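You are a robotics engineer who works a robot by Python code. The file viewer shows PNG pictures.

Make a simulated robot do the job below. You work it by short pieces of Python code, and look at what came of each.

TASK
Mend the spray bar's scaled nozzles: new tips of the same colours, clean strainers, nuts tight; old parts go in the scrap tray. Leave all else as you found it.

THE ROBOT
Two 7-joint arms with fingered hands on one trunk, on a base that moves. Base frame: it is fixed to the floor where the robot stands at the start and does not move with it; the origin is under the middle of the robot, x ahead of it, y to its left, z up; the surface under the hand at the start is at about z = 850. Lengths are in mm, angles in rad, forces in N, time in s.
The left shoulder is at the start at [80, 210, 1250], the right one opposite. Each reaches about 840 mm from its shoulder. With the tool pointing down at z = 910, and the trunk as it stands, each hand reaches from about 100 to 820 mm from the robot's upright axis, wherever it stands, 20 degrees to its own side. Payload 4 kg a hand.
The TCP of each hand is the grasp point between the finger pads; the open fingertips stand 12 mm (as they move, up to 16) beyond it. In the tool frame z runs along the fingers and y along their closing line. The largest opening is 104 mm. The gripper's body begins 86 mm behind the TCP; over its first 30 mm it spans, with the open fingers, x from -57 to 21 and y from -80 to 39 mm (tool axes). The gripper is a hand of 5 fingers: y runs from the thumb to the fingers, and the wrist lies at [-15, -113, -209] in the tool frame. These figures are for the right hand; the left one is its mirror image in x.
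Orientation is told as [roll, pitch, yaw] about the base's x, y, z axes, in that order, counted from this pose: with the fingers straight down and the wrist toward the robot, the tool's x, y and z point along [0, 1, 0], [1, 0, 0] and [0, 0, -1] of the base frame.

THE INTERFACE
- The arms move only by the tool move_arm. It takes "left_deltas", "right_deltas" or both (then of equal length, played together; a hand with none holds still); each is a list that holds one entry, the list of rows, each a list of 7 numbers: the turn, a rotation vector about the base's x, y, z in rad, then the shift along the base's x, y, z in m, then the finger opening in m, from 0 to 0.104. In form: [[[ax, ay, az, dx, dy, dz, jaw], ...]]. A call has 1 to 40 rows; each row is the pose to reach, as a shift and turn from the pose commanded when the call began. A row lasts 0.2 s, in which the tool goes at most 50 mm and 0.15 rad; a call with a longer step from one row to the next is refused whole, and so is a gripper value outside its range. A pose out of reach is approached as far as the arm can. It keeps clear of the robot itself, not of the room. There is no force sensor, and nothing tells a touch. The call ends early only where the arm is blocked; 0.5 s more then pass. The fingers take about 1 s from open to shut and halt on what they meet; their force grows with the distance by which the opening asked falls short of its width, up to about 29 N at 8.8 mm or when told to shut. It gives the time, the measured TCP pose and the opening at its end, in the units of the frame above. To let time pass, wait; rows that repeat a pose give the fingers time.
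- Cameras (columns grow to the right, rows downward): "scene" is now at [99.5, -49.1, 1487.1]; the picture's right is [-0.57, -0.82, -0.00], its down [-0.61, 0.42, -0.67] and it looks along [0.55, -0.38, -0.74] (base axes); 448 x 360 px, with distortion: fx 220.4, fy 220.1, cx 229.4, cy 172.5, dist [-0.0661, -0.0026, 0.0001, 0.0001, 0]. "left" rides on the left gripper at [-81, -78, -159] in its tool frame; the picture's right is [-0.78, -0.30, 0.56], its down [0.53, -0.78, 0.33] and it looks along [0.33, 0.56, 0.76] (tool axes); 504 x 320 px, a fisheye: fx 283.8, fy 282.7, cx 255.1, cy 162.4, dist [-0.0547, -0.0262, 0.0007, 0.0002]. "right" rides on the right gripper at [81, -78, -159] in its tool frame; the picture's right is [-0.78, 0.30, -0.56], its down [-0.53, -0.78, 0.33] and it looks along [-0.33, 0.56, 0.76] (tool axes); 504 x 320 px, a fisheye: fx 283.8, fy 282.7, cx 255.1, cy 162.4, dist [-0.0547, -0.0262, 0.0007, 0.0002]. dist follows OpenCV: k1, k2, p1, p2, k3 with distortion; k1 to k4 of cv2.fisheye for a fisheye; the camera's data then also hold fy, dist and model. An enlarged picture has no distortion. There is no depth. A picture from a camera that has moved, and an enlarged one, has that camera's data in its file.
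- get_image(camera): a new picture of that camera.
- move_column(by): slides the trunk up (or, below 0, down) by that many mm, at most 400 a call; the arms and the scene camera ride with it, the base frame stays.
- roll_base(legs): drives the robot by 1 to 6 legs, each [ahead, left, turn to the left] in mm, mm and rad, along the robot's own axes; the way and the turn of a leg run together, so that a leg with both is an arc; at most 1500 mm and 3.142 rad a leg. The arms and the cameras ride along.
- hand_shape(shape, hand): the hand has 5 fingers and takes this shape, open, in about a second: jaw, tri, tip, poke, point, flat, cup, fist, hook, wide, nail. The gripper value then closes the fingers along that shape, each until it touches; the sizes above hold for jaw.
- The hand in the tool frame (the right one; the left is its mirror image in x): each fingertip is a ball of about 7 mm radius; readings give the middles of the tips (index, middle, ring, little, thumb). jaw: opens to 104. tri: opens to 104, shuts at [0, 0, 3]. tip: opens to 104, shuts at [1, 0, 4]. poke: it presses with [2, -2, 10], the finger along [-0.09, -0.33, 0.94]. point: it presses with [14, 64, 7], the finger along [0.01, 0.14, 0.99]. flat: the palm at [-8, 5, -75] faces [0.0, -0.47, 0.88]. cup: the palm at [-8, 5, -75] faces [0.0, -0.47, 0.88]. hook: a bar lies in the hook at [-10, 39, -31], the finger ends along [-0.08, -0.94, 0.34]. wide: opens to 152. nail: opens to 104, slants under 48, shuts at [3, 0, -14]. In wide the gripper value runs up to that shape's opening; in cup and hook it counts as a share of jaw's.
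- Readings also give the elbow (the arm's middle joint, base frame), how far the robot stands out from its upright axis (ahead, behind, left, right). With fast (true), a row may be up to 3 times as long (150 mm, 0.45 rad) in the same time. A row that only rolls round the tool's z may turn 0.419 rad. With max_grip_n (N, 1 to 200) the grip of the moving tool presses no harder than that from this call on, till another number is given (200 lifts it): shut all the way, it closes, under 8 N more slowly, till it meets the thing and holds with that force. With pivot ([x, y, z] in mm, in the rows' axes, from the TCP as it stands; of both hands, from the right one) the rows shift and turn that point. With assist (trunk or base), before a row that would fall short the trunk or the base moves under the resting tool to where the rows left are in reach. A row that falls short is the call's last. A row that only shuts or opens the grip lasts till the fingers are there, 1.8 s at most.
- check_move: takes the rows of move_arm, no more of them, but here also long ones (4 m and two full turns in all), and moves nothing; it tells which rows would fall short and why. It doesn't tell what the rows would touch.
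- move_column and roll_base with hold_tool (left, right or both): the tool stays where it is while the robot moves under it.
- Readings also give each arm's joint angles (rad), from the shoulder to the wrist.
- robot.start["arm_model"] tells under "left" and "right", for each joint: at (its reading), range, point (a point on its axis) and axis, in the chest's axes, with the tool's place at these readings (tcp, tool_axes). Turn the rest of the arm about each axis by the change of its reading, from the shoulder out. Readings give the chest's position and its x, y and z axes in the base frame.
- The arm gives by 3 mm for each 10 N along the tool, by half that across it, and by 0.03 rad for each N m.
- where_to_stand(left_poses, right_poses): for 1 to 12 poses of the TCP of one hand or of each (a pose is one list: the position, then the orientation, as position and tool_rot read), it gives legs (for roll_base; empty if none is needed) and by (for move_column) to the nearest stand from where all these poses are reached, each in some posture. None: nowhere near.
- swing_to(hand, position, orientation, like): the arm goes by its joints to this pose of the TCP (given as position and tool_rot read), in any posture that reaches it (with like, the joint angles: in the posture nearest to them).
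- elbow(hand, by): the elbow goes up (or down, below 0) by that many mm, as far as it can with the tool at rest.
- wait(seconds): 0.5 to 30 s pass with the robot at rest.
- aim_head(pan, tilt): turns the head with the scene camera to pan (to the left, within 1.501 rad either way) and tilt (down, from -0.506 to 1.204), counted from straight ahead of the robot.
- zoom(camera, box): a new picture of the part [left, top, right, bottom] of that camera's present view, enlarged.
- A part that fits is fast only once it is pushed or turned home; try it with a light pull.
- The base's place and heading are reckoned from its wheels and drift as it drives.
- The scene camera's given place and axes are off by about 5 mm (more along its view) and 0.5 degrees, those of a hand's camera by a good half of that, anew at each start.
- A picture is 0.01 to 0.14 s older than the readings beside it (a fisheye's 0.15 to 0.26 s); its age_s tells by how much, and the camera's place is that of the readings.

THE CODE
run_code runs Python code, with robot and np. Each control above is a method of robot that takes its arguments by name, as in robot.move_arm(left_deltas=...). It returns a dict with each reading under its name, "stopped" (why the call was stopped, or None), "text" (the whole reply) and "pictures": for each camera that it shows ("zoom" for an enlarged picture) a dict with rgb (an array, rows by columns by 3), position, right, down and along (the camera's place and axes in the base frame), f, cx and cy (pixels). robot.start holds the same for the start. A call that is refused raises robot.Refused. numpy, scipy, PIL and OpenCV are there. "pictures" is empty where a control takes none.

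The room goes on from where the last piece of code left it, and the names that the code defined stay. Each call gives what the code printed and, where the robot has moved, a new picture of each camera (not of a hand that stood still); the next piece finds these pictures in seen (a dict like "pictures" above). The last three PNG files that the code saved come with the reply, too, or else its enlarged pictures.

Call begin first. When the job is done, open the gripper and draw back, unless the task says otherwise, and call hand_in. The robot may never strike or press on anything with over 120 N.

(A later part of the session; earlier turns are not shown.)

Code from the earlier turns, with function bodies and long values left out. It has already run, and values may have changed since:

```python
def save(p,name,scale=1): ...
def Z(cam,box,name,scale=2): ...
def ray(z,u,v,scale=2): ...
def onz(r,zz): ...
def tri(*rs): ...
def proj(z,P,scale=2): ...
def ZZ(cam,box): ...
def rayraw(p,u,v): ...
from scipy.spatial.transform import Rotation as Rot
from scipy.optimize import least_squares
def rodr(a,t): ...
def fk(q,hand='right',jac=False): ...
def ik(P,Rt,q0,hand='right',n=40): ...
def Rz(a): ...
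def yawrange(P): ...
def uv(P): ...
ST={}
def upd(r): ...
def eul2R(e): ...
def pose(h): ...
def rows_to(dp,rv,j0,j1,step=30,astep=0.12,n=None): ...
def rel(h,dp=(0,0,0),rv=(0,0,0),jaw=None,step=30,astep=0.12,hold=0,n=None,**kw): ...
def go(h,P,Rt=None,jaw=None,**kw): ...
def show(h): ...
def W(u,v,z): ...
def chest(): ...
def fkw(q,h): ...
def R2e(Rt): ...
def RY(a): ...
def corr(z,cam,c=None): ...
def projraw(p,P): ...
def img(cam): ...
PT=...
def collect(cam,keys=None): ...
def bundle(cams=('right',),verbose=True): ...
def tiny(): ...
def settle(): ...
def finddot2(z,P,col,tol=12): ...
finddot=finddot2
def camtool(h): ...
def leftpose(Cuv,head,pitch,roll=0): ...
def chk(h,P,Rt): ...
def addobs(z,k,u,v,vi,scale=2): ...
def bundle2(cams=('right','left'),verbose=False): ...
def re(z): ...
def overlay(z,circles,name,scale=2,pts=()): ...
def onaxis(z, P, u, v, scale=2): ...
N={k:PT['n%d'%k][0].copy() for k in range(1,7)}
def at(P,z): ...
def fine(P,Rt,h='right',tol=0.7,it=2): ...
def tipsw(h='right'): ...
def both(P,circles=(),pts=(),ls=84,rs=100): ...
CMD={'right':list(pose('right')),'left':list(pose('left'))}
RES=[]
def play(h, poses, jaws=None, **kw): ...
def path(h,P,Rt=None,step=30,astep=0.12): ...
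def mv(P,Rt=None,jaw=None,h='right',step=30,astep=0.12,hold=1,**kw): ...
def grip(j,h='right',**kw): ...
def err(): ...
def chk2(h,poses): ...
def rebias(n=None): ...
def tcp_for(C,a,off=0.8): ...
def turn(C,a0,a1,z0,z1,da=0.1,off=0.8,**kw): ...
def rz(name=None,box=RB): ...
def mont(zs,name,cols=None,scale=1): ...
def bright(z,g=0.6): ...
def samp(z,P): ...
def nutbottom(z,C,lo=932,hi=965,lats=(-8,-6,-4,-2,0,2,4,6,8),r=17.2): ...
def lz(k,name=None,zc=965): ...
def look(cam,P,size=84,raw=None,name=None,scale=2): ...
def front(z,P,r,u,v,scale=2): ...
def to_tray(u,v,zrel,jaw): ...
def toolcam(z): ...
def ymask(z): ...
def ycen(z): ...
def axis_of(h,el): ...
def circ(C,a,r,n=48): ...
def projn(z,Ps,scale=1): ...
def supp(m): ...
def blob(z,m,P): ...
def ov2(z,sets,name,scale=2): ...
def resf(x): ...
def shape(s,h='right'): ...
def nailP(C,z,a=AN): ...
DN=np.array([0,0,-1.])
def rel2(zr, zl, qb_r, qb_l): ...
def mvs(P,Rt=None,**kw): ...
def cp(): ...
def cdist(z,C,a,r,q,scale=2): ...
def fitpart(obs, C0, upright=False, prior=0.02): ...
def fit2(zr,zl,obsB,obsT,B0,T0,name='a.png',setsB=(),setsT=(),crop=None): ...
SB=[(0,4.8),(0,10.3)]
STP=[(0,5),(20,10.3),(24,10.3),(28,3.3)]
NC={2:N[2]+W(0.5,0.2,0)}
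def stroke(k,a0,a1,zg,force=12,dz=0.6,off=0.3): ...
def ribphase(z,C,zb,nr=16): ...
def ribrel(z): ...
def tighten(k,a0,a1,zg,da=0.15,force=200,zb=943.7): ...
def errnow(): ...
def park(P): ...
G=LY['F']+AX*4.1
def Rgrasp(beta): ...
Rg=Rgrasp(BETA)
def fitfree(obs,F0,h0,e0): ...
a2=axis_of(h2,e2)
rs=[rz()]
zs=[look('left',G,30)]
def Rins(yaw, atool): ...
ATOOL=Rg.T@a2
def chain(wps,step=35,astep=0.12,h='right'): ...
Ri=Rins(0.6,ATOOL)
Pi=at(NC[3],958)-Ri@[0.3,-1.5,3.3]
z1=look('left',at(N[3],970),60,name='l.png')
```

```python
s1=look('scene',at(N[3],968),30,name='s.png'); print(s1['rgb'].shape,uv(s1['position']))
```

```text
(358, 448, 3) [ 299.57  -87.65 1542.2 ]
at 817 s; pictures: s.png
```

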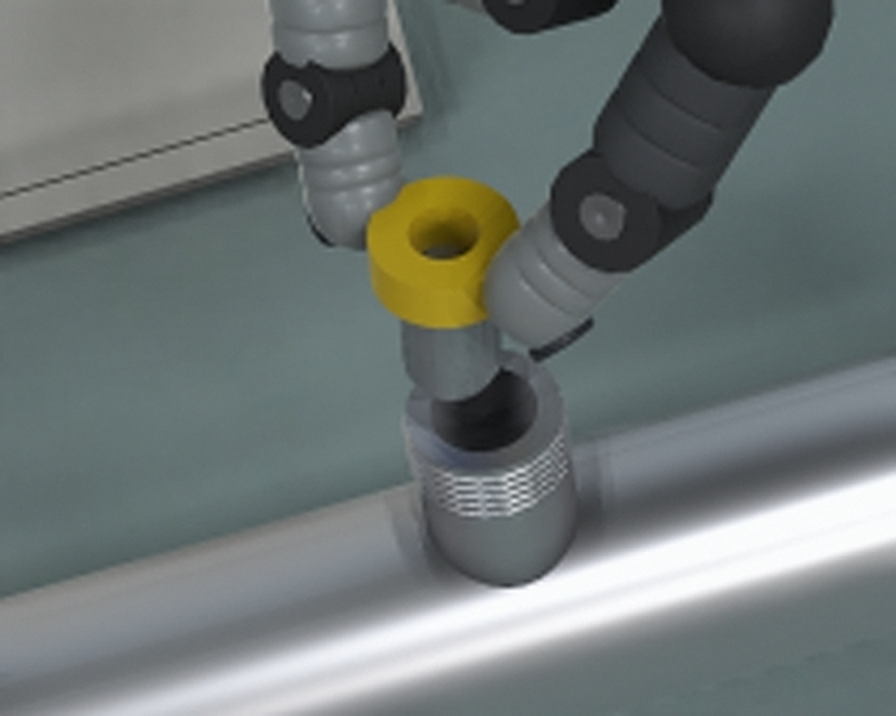

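```python
def fit3(zr,zl,obsB,obsT,B0,T0,name='a.png',setsB=(),setsT=(),w=0.2):
    def ax(x): a=np.array([x[6],x[7],-100.]); return a/np.linalg.norm(a)
    def cams(x): o=dict(zr); o['position']=zr['position']+x[8:11]; return {'r':o,'l':zl}
    def f(x):
        a=ax(x); c=cams(x); e=[]
        for k,s,r,q in obsB: e+=cdist(c[k],x[:3]+DN*s,DN,r,q)
        for k,s,r,q in obsT: e+=cdist(c[k],x[3:6]+a*s,a,r,q)
        return np.r_[e,x[6:8]*0.05,x[8:11]*w,(x[:3]-B0)*1.0,(x[3:6]-T0)*0.01]
    p,d=ray(zr,*[o for o in obsB if o[0]=='r' and o[2]==0][0][3]) if any(o[0]=='r' and o[2]==0 for o in obsB) else (None,None)
    off=np.zeros(3) if p is None else B0-(p+d*((B0-p)@d))
    s=least_squares(f,np.r_[B0,T0,0,0,off]); x=s.x; a=ax(x); c=cams(x)
    print('B',uv(x[:3]),'T-B',uv(x[3:6]-x[:3]),'tilt deg',uv(a)[:2]*57.3,'camoff',x[8:11],'res',s.fun[:-11].round(0))
    sets=[circ(x[:3]+DN*s_,DN,r) for s_,r in setsB]+[circ(x[3:6]+a*s_,a,r) for s_,r in setsT]
    if name: mont([ov2(c['r'],sets,None,2)[:700,100:800],ov2(zl,sets,None,2)[150:850,150:850]],name)
    return x[:3],x[3:6],a
SBB=[(0,7.6),(0,11.2)]; SS_=[(0,4.8),(0,10.3),(8,10.3),(27,6.7),(30,5)]
Bs,T,a=fit3(s1,z1,[('l',0,0,(470,619)),('r',0,0,(484,408))],[('l',0,0,(473,293)),('r',0,0,(443,233)),('l',30,0,(453,550)),('l',27,6.7,(390,520)),('l',27,6.7,(518,530)),('r',27,6.7,(404,355)),('r',27,6.7,(501,350)),('r',27,6.7,(452,401)),('r',8,10.3,(445,329))],at(N[3],954.5),at(N[3],992),setsB=SBB,setsT=SS_)
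print('end',uv(T+30*a-Bs))
```

```text
B [ 762.72 -150.44  955.16] T-B [ 0.63  1.49 38.64] tilt deg [-0.25  3.87] camoff [ 4.07  1.28 -9.08] res [-1. -1.  1.  1. -1.  2.  0.  1. -0.  0.  4.  2.  1.  2.  3. -0.]
end [0.5  3.52 8.71]
at 817 s; pictures: a.png
```

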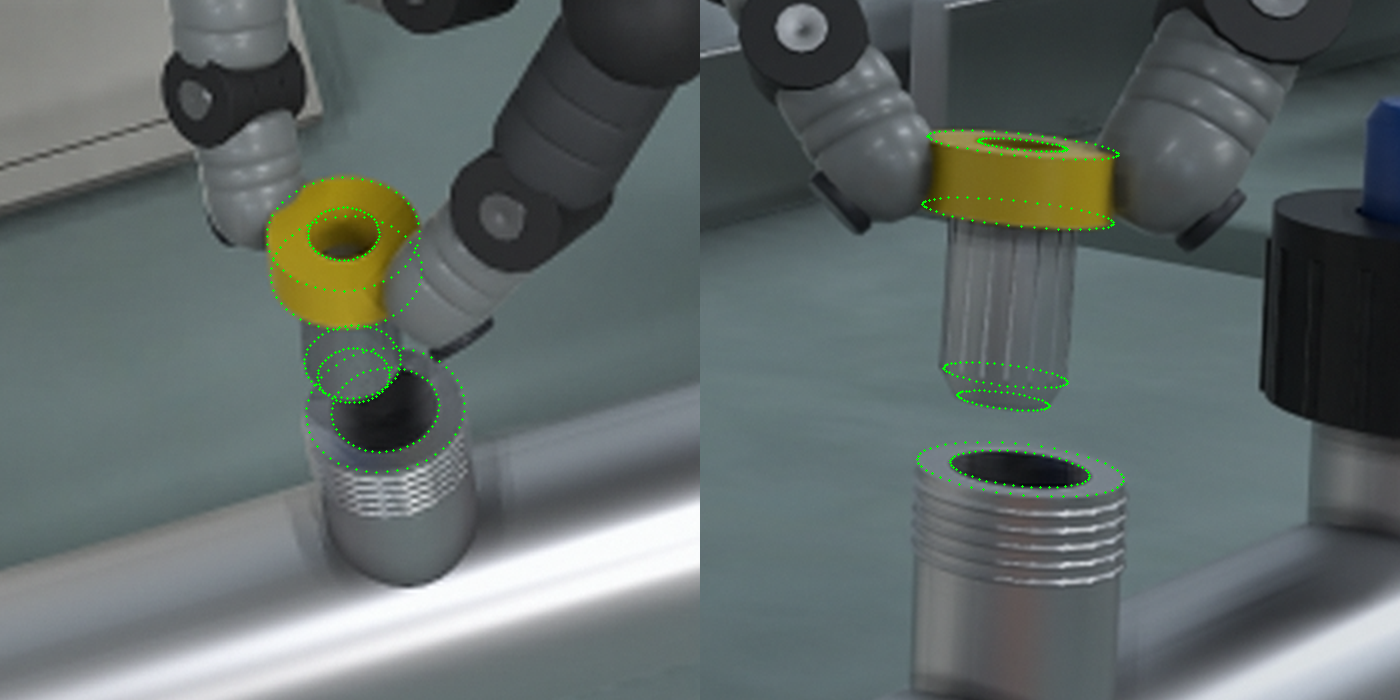

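```python
def correct(Bs,T,a,piv_s,dz):
    # turn the part upright about its point at depth piv_s, and bring that point on the axis
    c=np.cross(a,DN); dR=Rot.from_rotvec(c).as_matrix(); X=T+a*piv_s; P0,R_=CMD['right']
    sh=Bs-X; sh[2]=dz
    return X+dR@(P0-X)+sh, dR@R_
P_,R_=correct(Bs,T,a,15,-5.5); mvs(P_,R_,astep=0.04); print(errnow())
s1=look('scene',at(N[3],968),30); z1=look('left',at(N[3],970),60)
SV=dict(s1); SV['position']=s1['position']+np.array([4.07,1.28,-9.08])
sets=[circ(Bs,DN,7.6),circ(Bs+[0,0,33.2],DN,4.8),circ(Bs+[0,0,33.2],DN,10.3),circ(Bs+[0,0,6.2],DN,6.7)]
mont([ov2(SV,sets,None,2)[:700,100:800],ov2(z1,sets,None,2)[150:850,150:850]],'a.png')
```

```text
([1.2, -0.2, 0.1], [2.0, -4.0, -0.0])
at 819 s; pictures: scene, right, a.png
```

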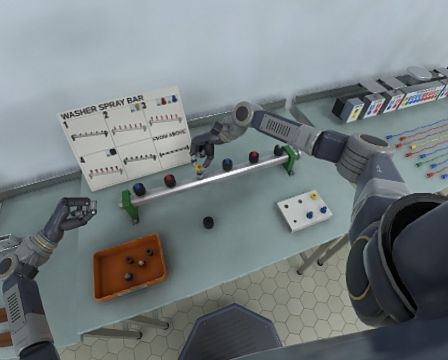

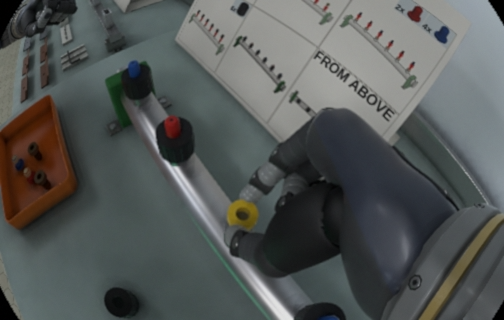

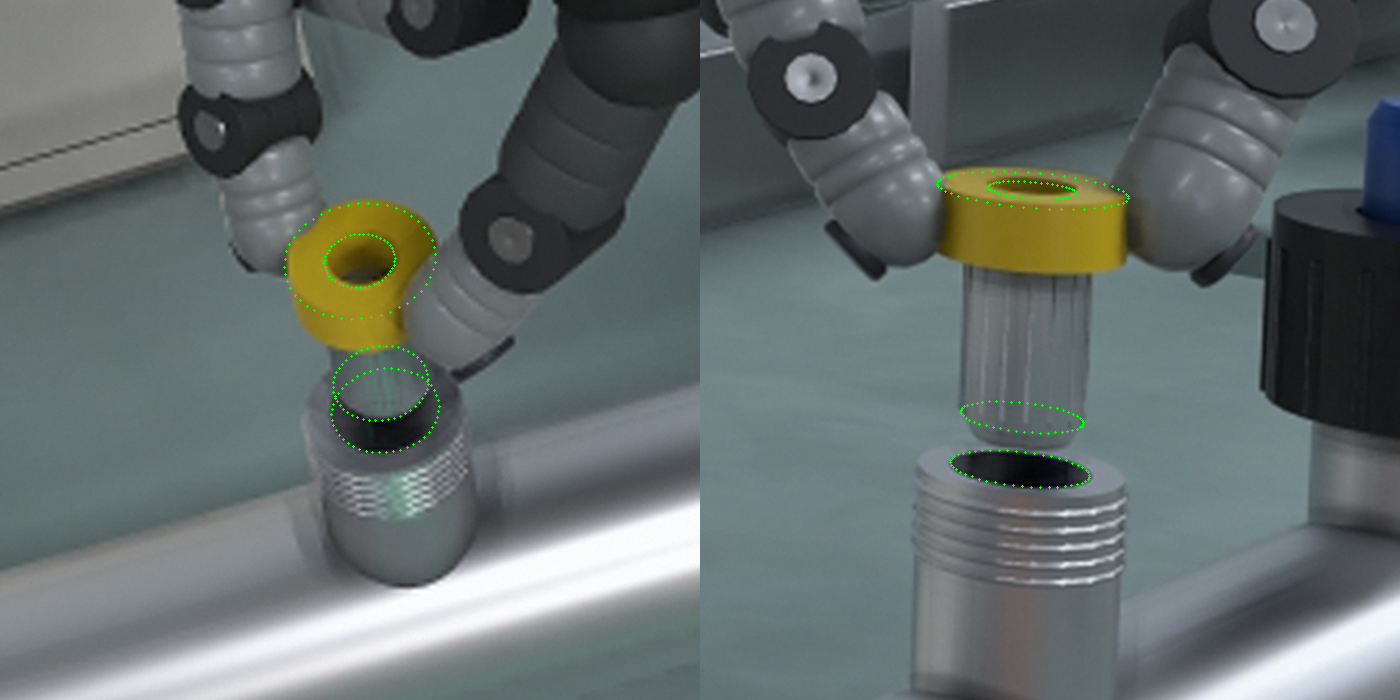

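```python
mvs(cp()+[0,0,-10],step=3); za=look('left',at(N[3],970),60); print(errnow())
mvs(cp()+[0,0,-13.7],step=3); zb=look('left',at(N[3],970),60); print(errnow(),ST['right_opening'])
mont([za,zb],'a.png',scale=1.4); save(img('scene'),'b.png',2)
```

```text
([0.1, -0.9, 0.6], [2.0, -4.0, -0.0])
([0.6, -1.2, 0.1], [2.0, -4.0, -0.0]) 15.5
at 822 s; pictures: scene, right, a.png, b.png
```

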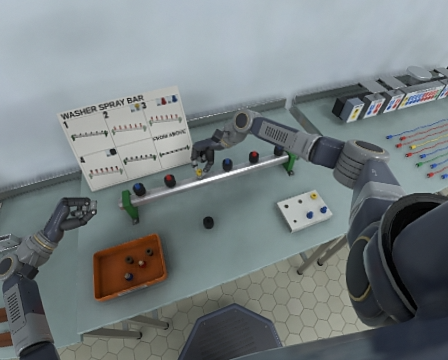

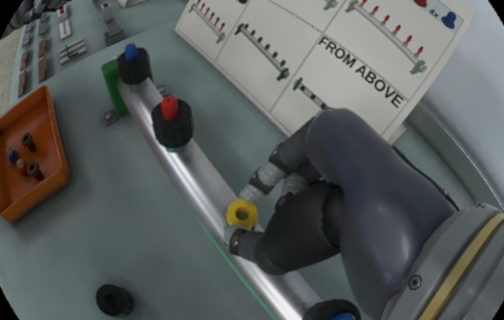

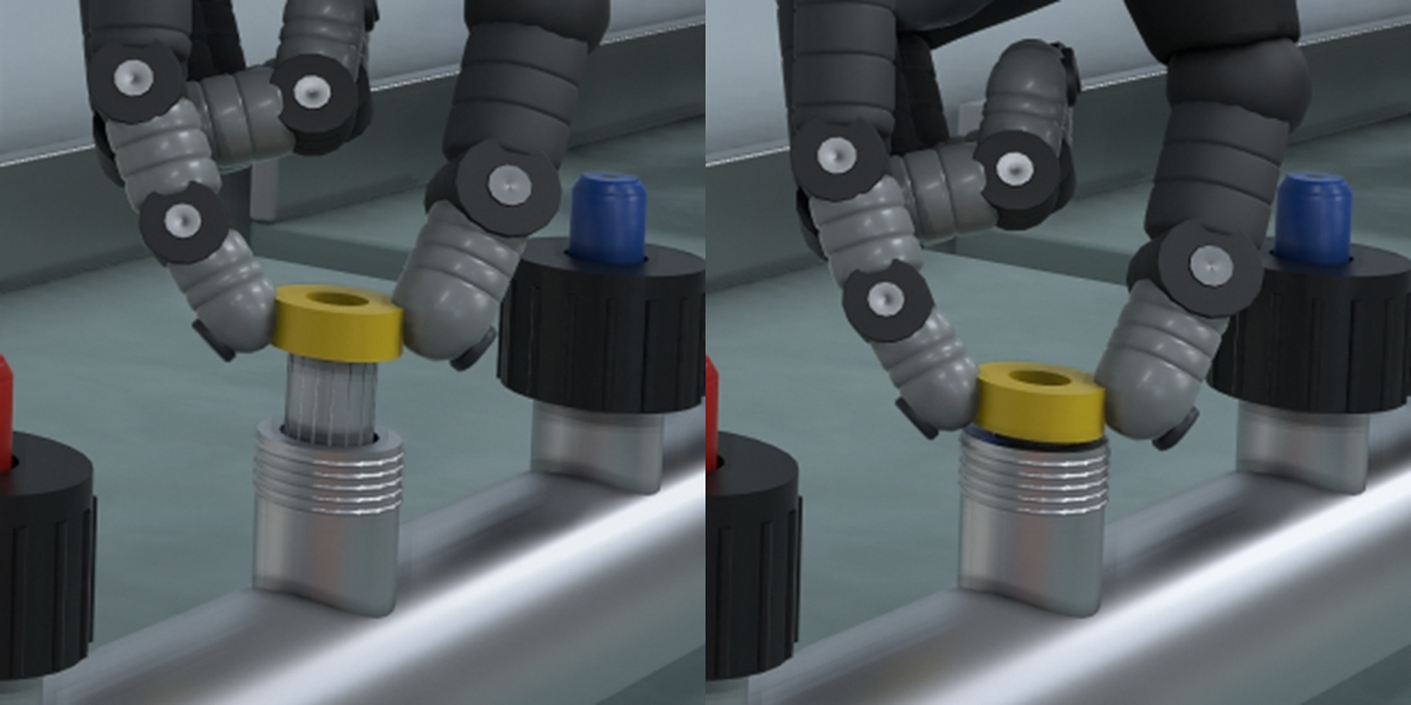

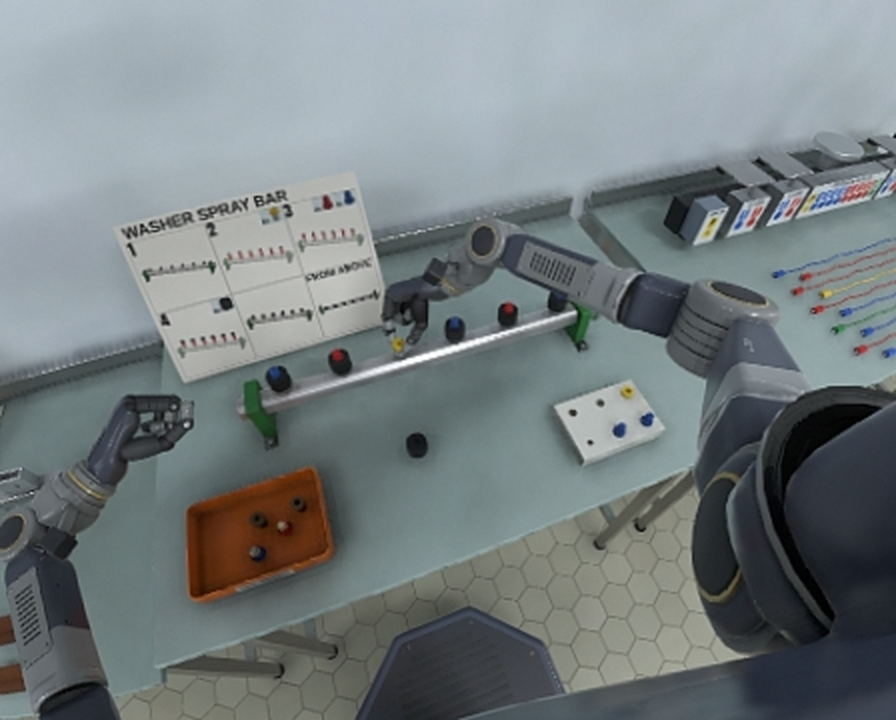

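```python
mv(cp()+[0,0,-0.8]); grip(32); settle(); mvs(cp()+[0,0,30],step=8); z0=look('left',at(N[3],965),60,name='l.png')
mv(cp()+[0,0,50]); mv(W(660,-220,1040),RY(0.4),step=35); shape('tri'); grip(26)
TB=PT['tb2'][0].copy()
ps=chain([(at(TB,1000),RY(0.4)),(at(TB,895),RY(0.4))],50); chk2('right',ps)
mv(at(TB,1000),RY(0.4),step=35); mvs(at(TB,925),step=25); print(errnow(),ST['right_joint angles'])
r0=rz(); d=finddot(r0,TB,'b'); tc=toolcam(r0); print(d,onz(ray(tc,*d[0],1),925-900.5))
mvs(at(TB,894.5),step=8); r0=rz('r.png'); d=finddot(r0,TB,'b'); tc=toolcam(r0); print(d,onz(ray(tc,*d[0],1),-5.5),errnow())
```

```text
every row is in reach
right fingertips at the last pose, as now bent (base frame): [[317.0, -614.0, 892.0], [317.0, -632.0, 892.0], [290.0, -648.0, 951.0], [288.0, -659.0, 958.0], [276.0, -623.0, 893.0]]
([0.8, -2.2, 2.6], [1.0, 0.0, 3.0]) [1.792, 1.581, -2.29, 1.84, 1.96, -0.302, -0.815]
(array([ 94.39, 305.55]), np.float64(6.600491608560104)) [ 3.91 -0.33 24.5 ]
(array([203.49, 263.34]), np.float64(6.60146689422386)) [ 3.55  0.7  -5.5 ] ([0.3, -1.7, 1.9], [1.0, 0.0, 3.0])
at 838 s; pictures: scene, right, l.png, r.png
```

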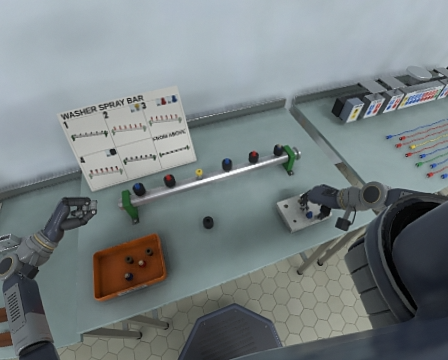

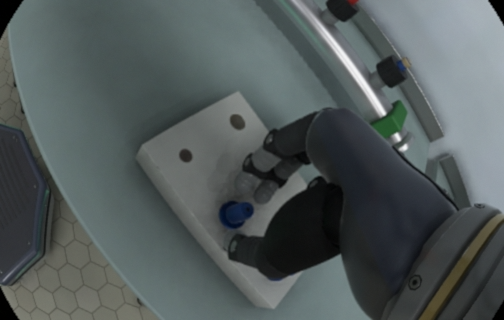

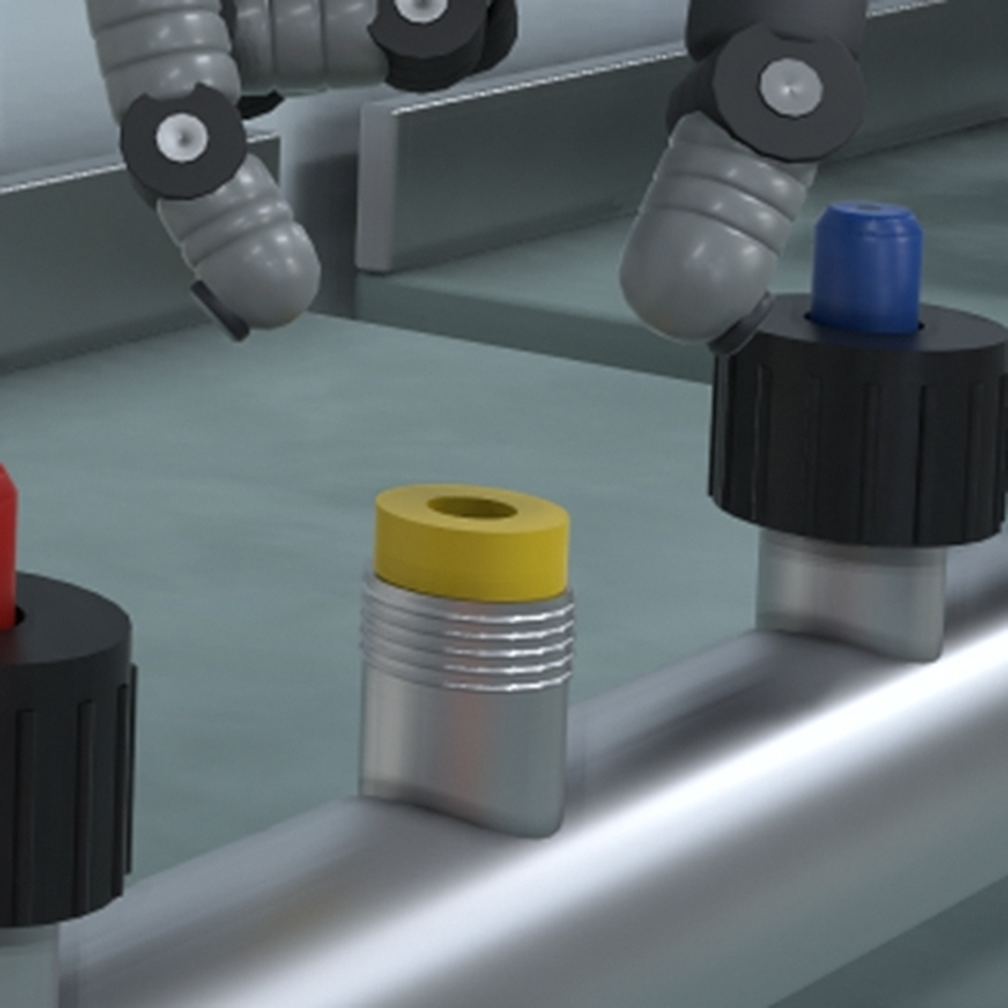

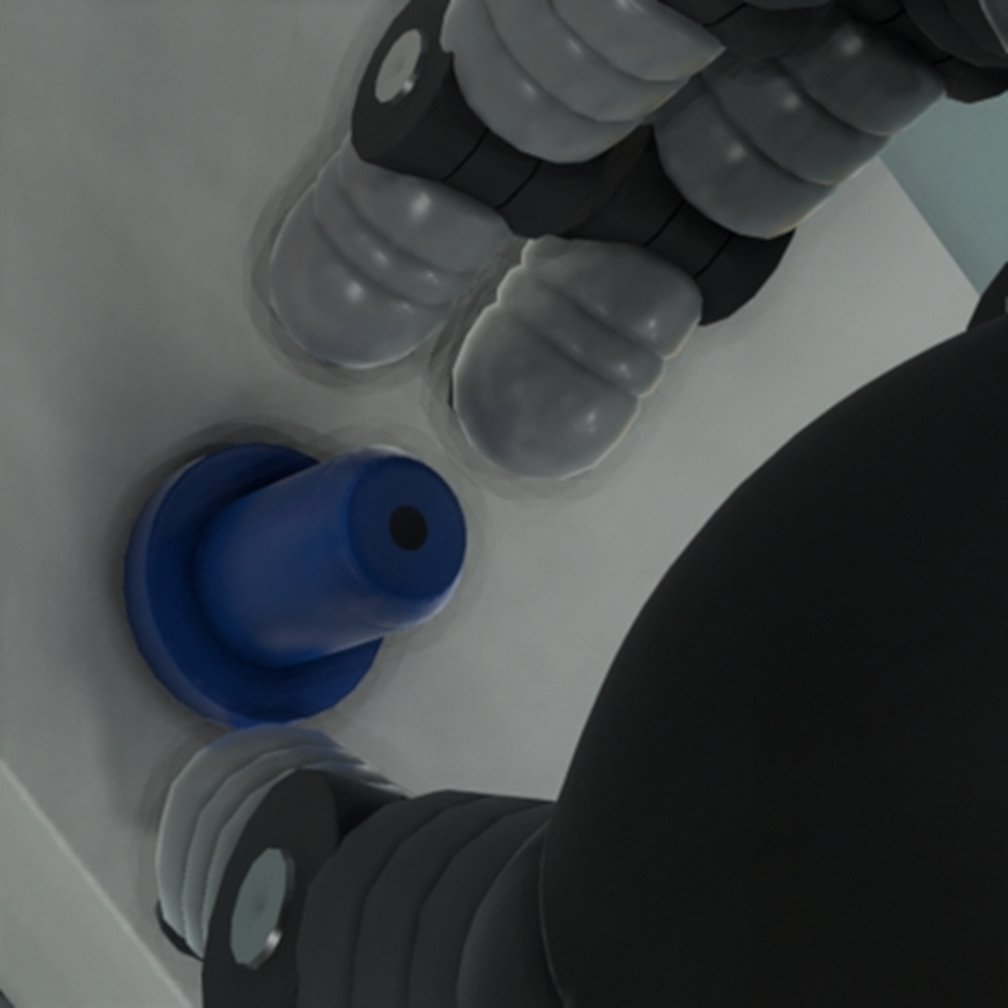

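```python
nat=onz(ray(tc,227,281,1),-5.5); q=onz(ray(tc,*d[0],1),-4.3); print(nat,q)
sh=q-nat; sh[2]=0; sh[1]-=0.7
mv(cp()+RY(0.4)@sh+[0,0,-1]); grip(0,max_grip_n=4); settle(); print(ST['right_opening']); ra=rz()
mvs(cp()+[0,0,12],step=4); rb=rz(); print(ST['right_opening'],finddot(rb,cp()+[0,0,5],'b'))
assert ST['right_opening']>2
mv(at(cp(),1020),step=25); mv(at(N[3]-W(80,0,0),1020),RY(0.4),step=35); mv(at(N[3],1010),step=20); mvs(at(NC[3]+W(0,1,0),992),step=8); print(ST['right_opening'],errnow())
r1=rz('r.png'); z1=look('left',at(N[3],970),60,name='l.png'); s1=look('scene',at(N[3],968),30,name='s.png')
```

```text
[-0.8   0.28 -5.5 ] [ 2.95  1.29 -4.3 ]
3.3
3.3 (array([225.38, 275.4 ]), np.float64(7.810166678427777))
!! deviation [ -0.66  -1.42 -12.2    1.    -0.     3.  ] []
!! deviation [-261.9  -202.75  -12.1     1.     -0.      3.  ] []
!! deviation [-261.63 -202.43  -11.4     2.     -0.01    3.  ] []
!! deviation [-263.09 -203.78  -11.      2.     -0.01    3.  ] []
3.3 ([-161.3, -291.0, -10.6], [1.0, 0.0, 3.0])
at 847 s; pictures: scene, right, r.png, l.png, s.png
```

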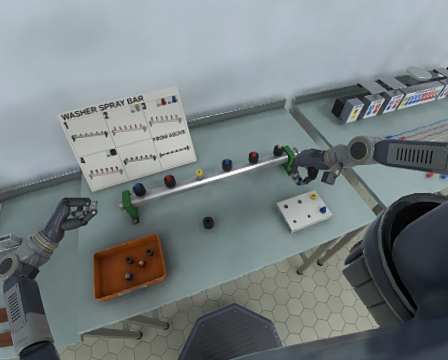

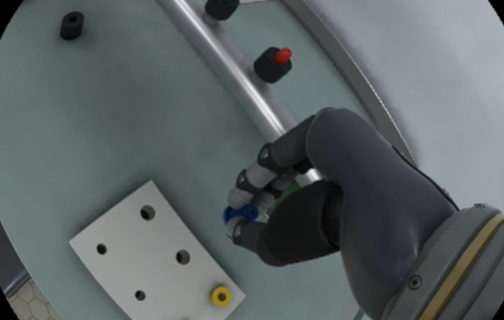

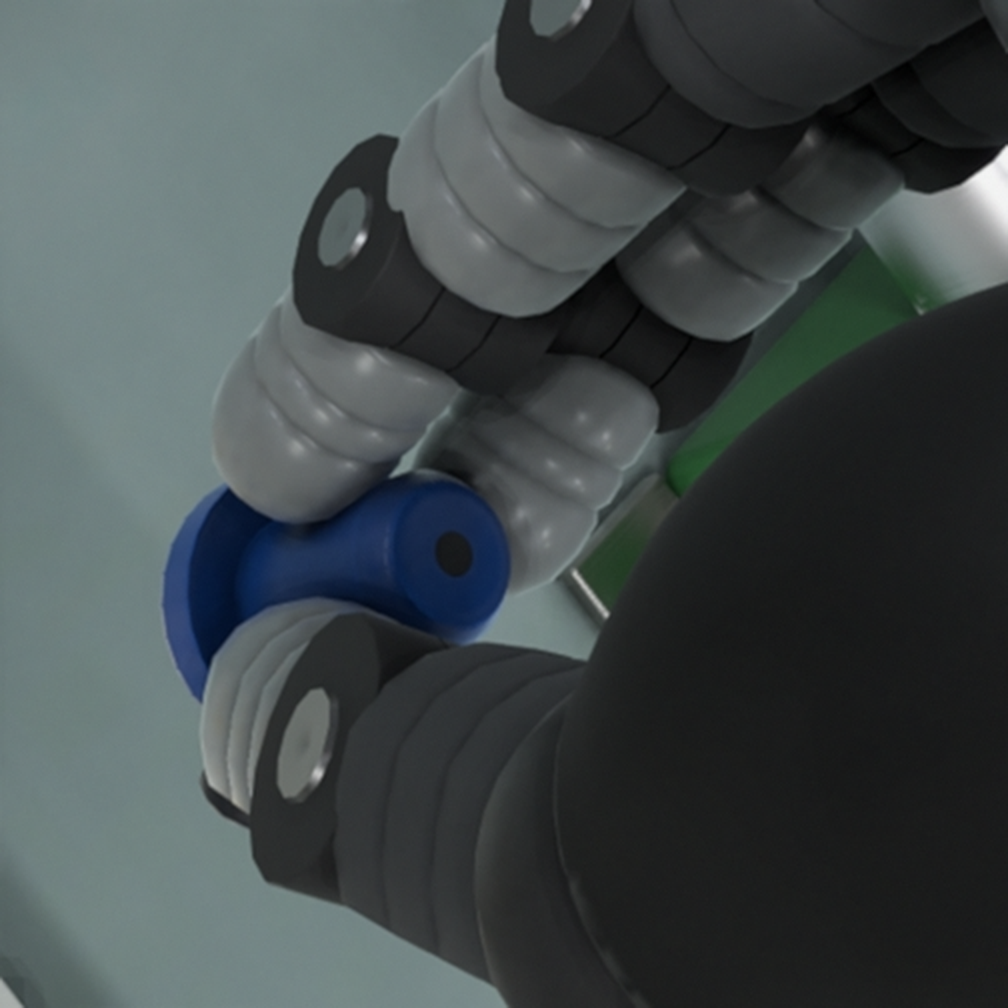

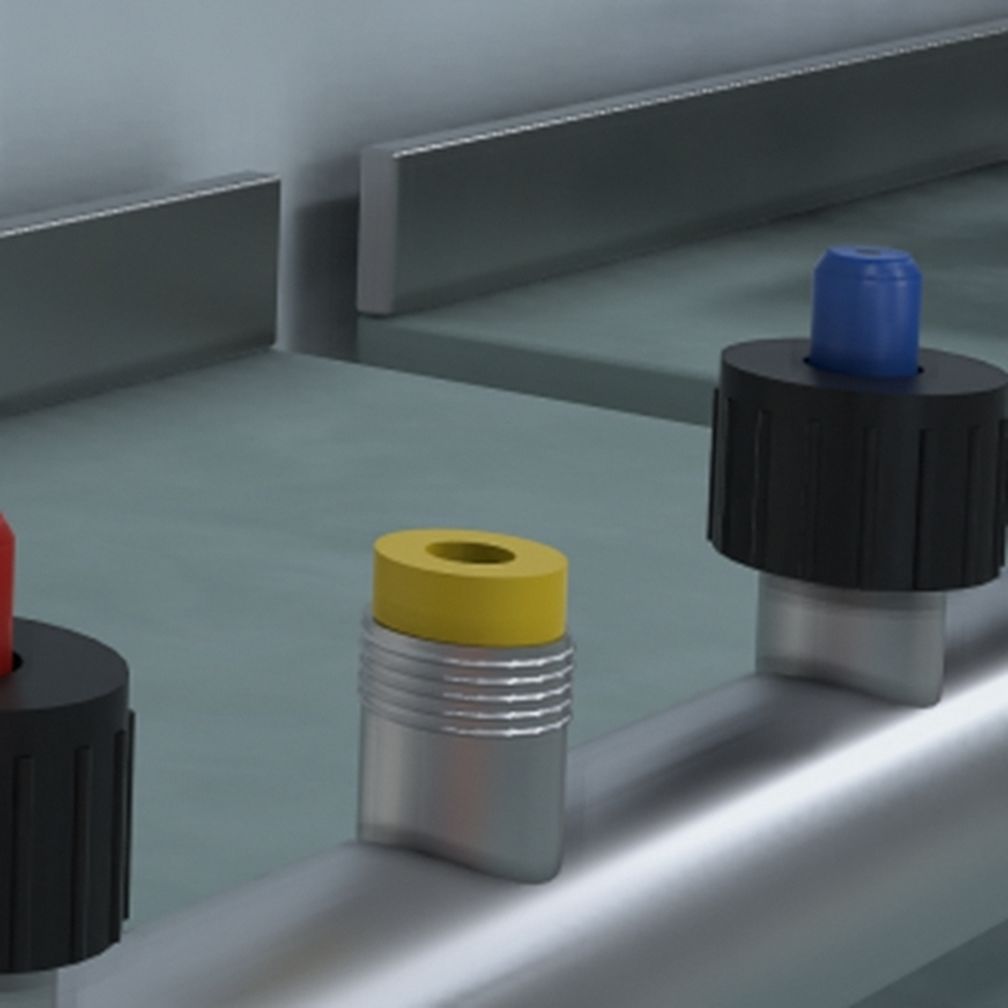

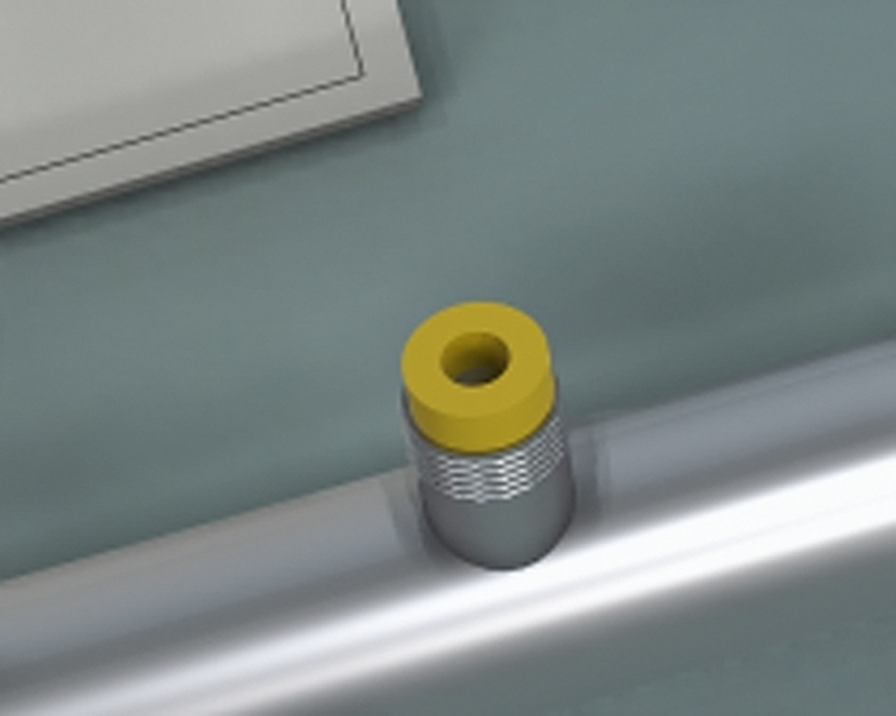

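```python
show('right')
def resync():
    settle(); p,Rm=pose('right'); CMD['right']=[p,CMD['right'][1]]
_play=play
LAST={}
def play(h,poses,jaws=None,**kw):
    r=_play(h,poses,jaws,**kw); LAST['r']=r
    p,Rm=pose(h); e=np.linalg.norm(p-CMD[h][0]); er=np.linalg.norm(Rot.from_matrix(Rm@CMD[h][1].T).as_rotvec())
    if r.get('stopped') or e>7 or er>0.08 or 'short' in r['text']:
        print(r['text']); CMD[h]=[p,Rm]; raise RuntimeError('move fell short')
    return r
resync()
r=upd(robot.elbow(hand='right',by=-220)); settle(); show('right'); print(errnow(),ST['right_opening'],r['text'][:200])
```

```text
right uv [ 603.09 -440.84  981.4 ] rot [0.001, 0.0, -0.002] open 3.3 q [1.513, 1.724, -2.19, 1.782, 2.0, -0.321, -0.536] elbow [26.0, -627.7, 1366.1]
right uv [ 603.09 -440.84  981.5 ] rot [0.001, 0.0, -0.001] open 3.3 q [1.747, 1.004, -1.58, 1.785, 1.281, -1.084, -0.454] elbow [-15.4, -556.5, 1148.7]
([-0.0, 0.1, 0.1], [1.0, 0.0, 4.0]) 3.3 time_s: 849.1
left_position: [688.2, -146.2, 1030.0]
left_tool_rot: [-0.947, -0.794, -0.669]
left_opening: 0.0
left_shape: fist
left_fingertips: [[-4.8, -4.8, -57.8], [8.5, -7.0, -56.9], [24.9, -8.7,
at 850 s; pictures: scene
```

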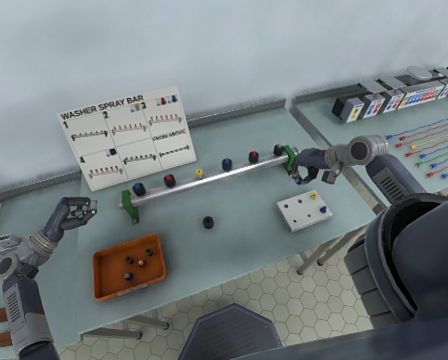

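```python
w=[(at(cp(),1020),RY(0.4)),(at(N[3]-W(80,0,0),1020),RY(0.4)),(at(N[3],1012),RY(0.4))]
chk2('right',chain(w,35))
RES.clear()
for P_,R_ in w: mv(P_,R_,step=35)
mvs(at(NC[3]+W(0,0.5,0),992),step=8); print(ST['right_opening'],errnow(),np.mean(RES,0))
r1=rz('r.png'); z1=look('left',at(N[3],970),60,name='l.png'); s1=look('scene',at(N[3],968),30,name='s.png')
```

```text
every row is in reach
right fingertips at the last pose, as now bent (base frame): [[650.0, -431.0, 1007.0], [653.0, -448.0, 1007.0], [637.0, -465.0, 1071.0], [636.0, -477.0, 1077.0], [631.0, -439.0, 1008.0]]
4.1 ([1.2, 1.6, 0.4], [1.0, 0.0, 4.0]) [ 1.26  1.04  0.4   1.   -0.    3.6 ]
at 856 s; pictures: scene, right, r.png, l.png, s.png
```

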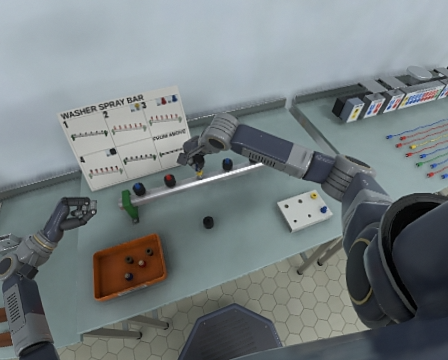

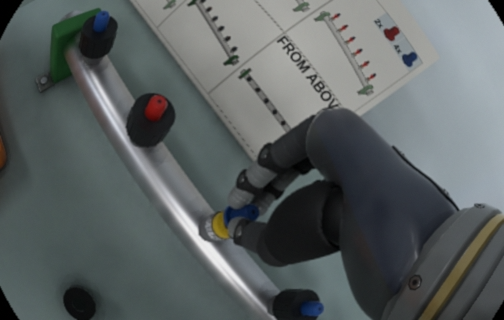

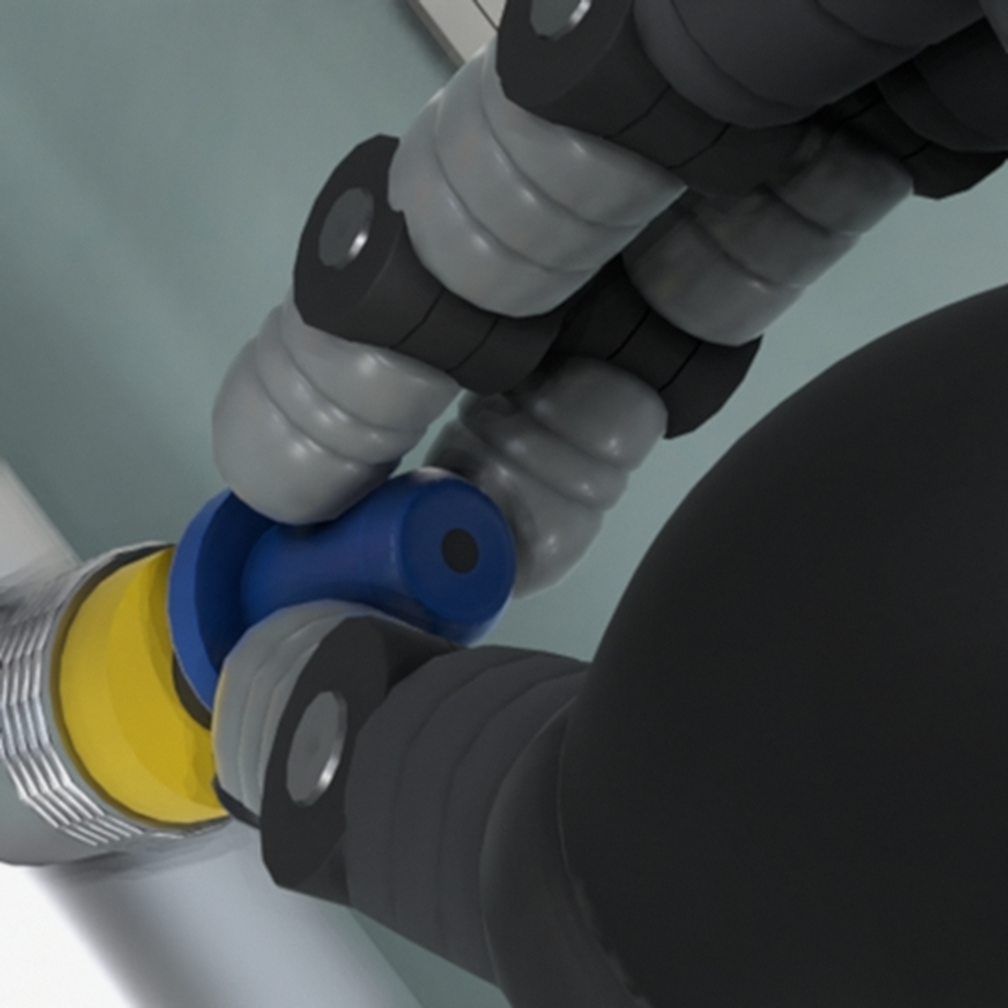

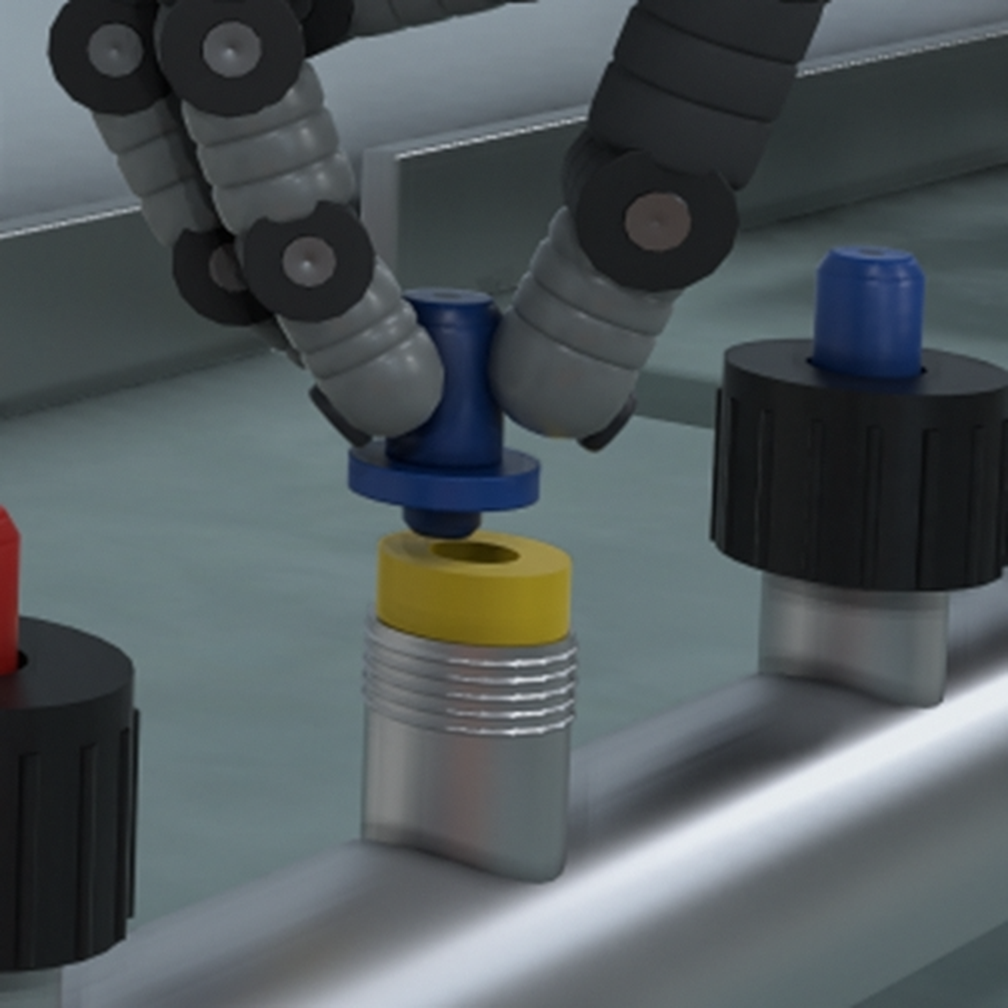

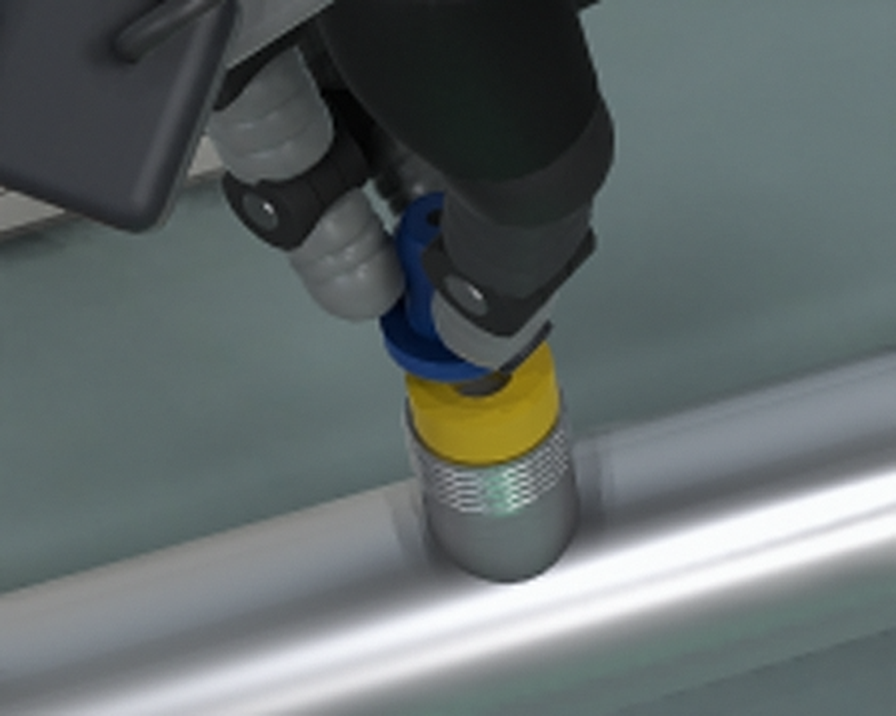

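```python
Bs,T,a=fit2(r1,z1,[('l',0,0,(475,552)),('r',0,10.3,(107,670)),('r',8,10.3,(60,685)),('r',8,10.3,(165,822)),('r',0,10.3,(165,790)),('r',0,4.8,(174,675)),('r',0,4.8,(205,727)),('r',8,10.3,(90,592))],
 [('l',0,0,(450,296)),('r',0,0,(460,550)),('r',24,10.3,(168,600)),('r',24,10.3,(178,545)),('r',24,10.3,(195,690)),('r',20,10.3,(196,590)),('l',24,10.3,(349,487)),('l',24,10.3,(539,496)),('l',24,10.3,(445,510)),('l',20,10.3,(445,477))],at(N[3],962.5),at(N[3],994),setsB=SB,setsT=STP,name='b.png')
e=T+28*a-Bs; print('spigot',uv(e),'flange',uv(T+24*a-Bs))
m=rebias(); e[2]=0
mvs(cp()-e+[0,0,-0.5]); r1=rz(); z1=look('left',at(N[3],970),60); print(errnow())
mont([r1['rgb'][125:450,:325],z1['rgb'][100:425,75:400]],'a.png',scale=2)
```

```text
B [ 763.54 -153.02  962.48] T-B [ 3.78  1.87 30.87] tilt deg [-0.38 -0.55] camoff [-0.82 -1.21 -2.71] res [ 1.  0. -0. -0.  3.  3. -2. -2.  3. -1. -5.  1.  0. -0.  1. -1. -2.  1.  2. -3. -2.]
spigot [3.59 1.6  2.87] flange [3.62 1.63 6.87]
([0.5, 0.9, -1.9], [0.0, 0.0, 0.0])
at 857 s; pictures: scene, right, b.png, a.png
```

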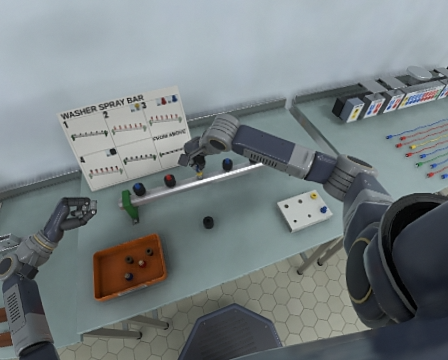

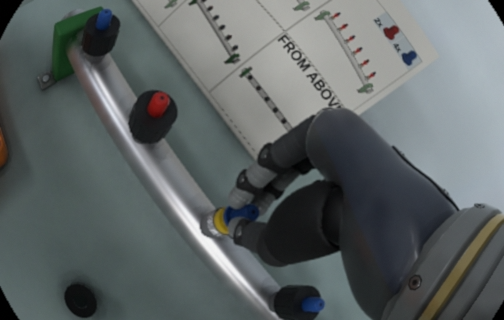

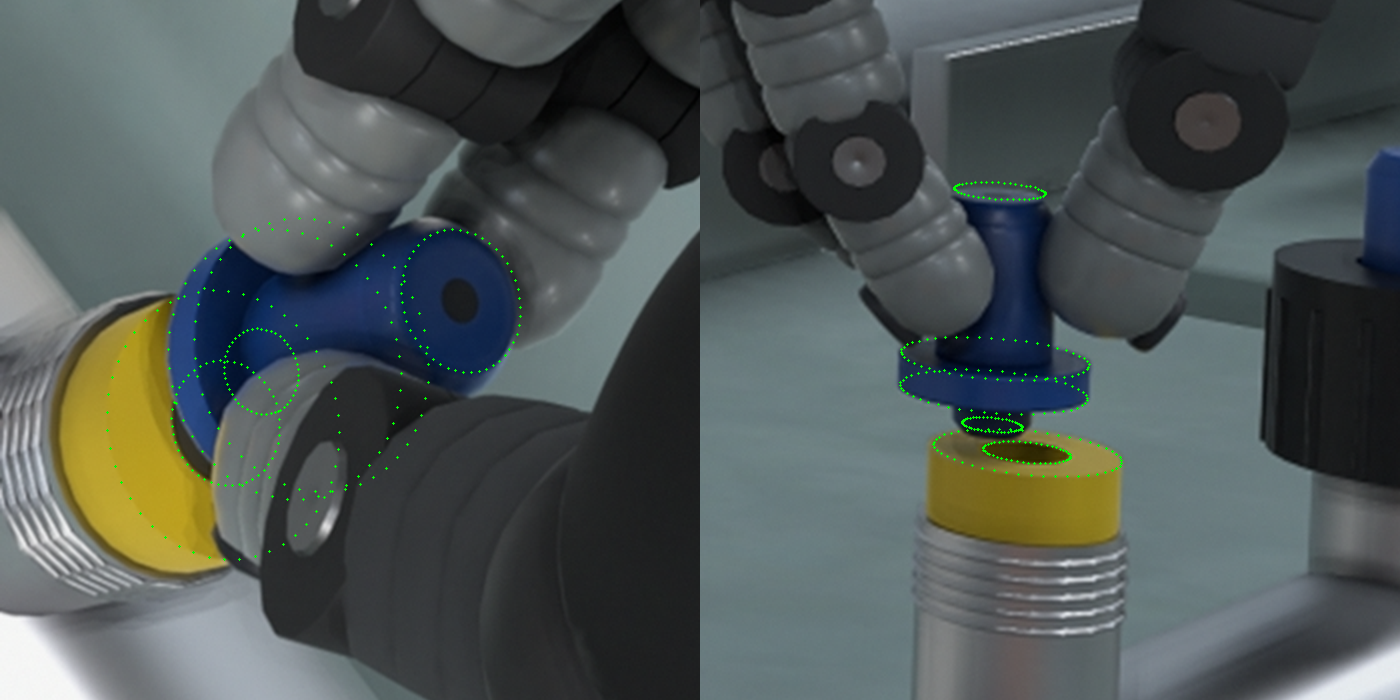

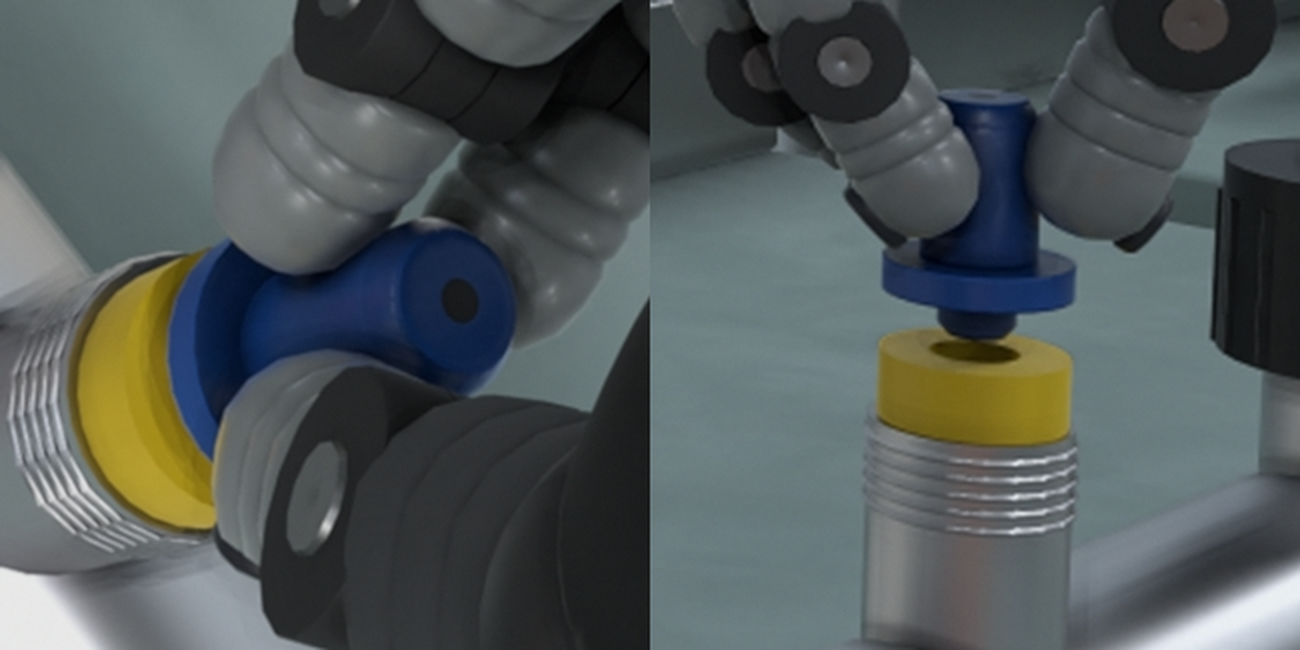

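```python
mvs(cp()+W(0,0.2,-7.3),step=2); r1=rz(); z1=look('left',at(N[3],970),60); print(errnow())
mont([r1['rgb'][125:450,:325],z1['rgb'][100:425,75:400]],'a.png',scale=2)
```

```text
([0.5, 1.3, -1.1], [0.0, 0.0, 0.0])
at 859 s; pictures: scene, right, a.png
```

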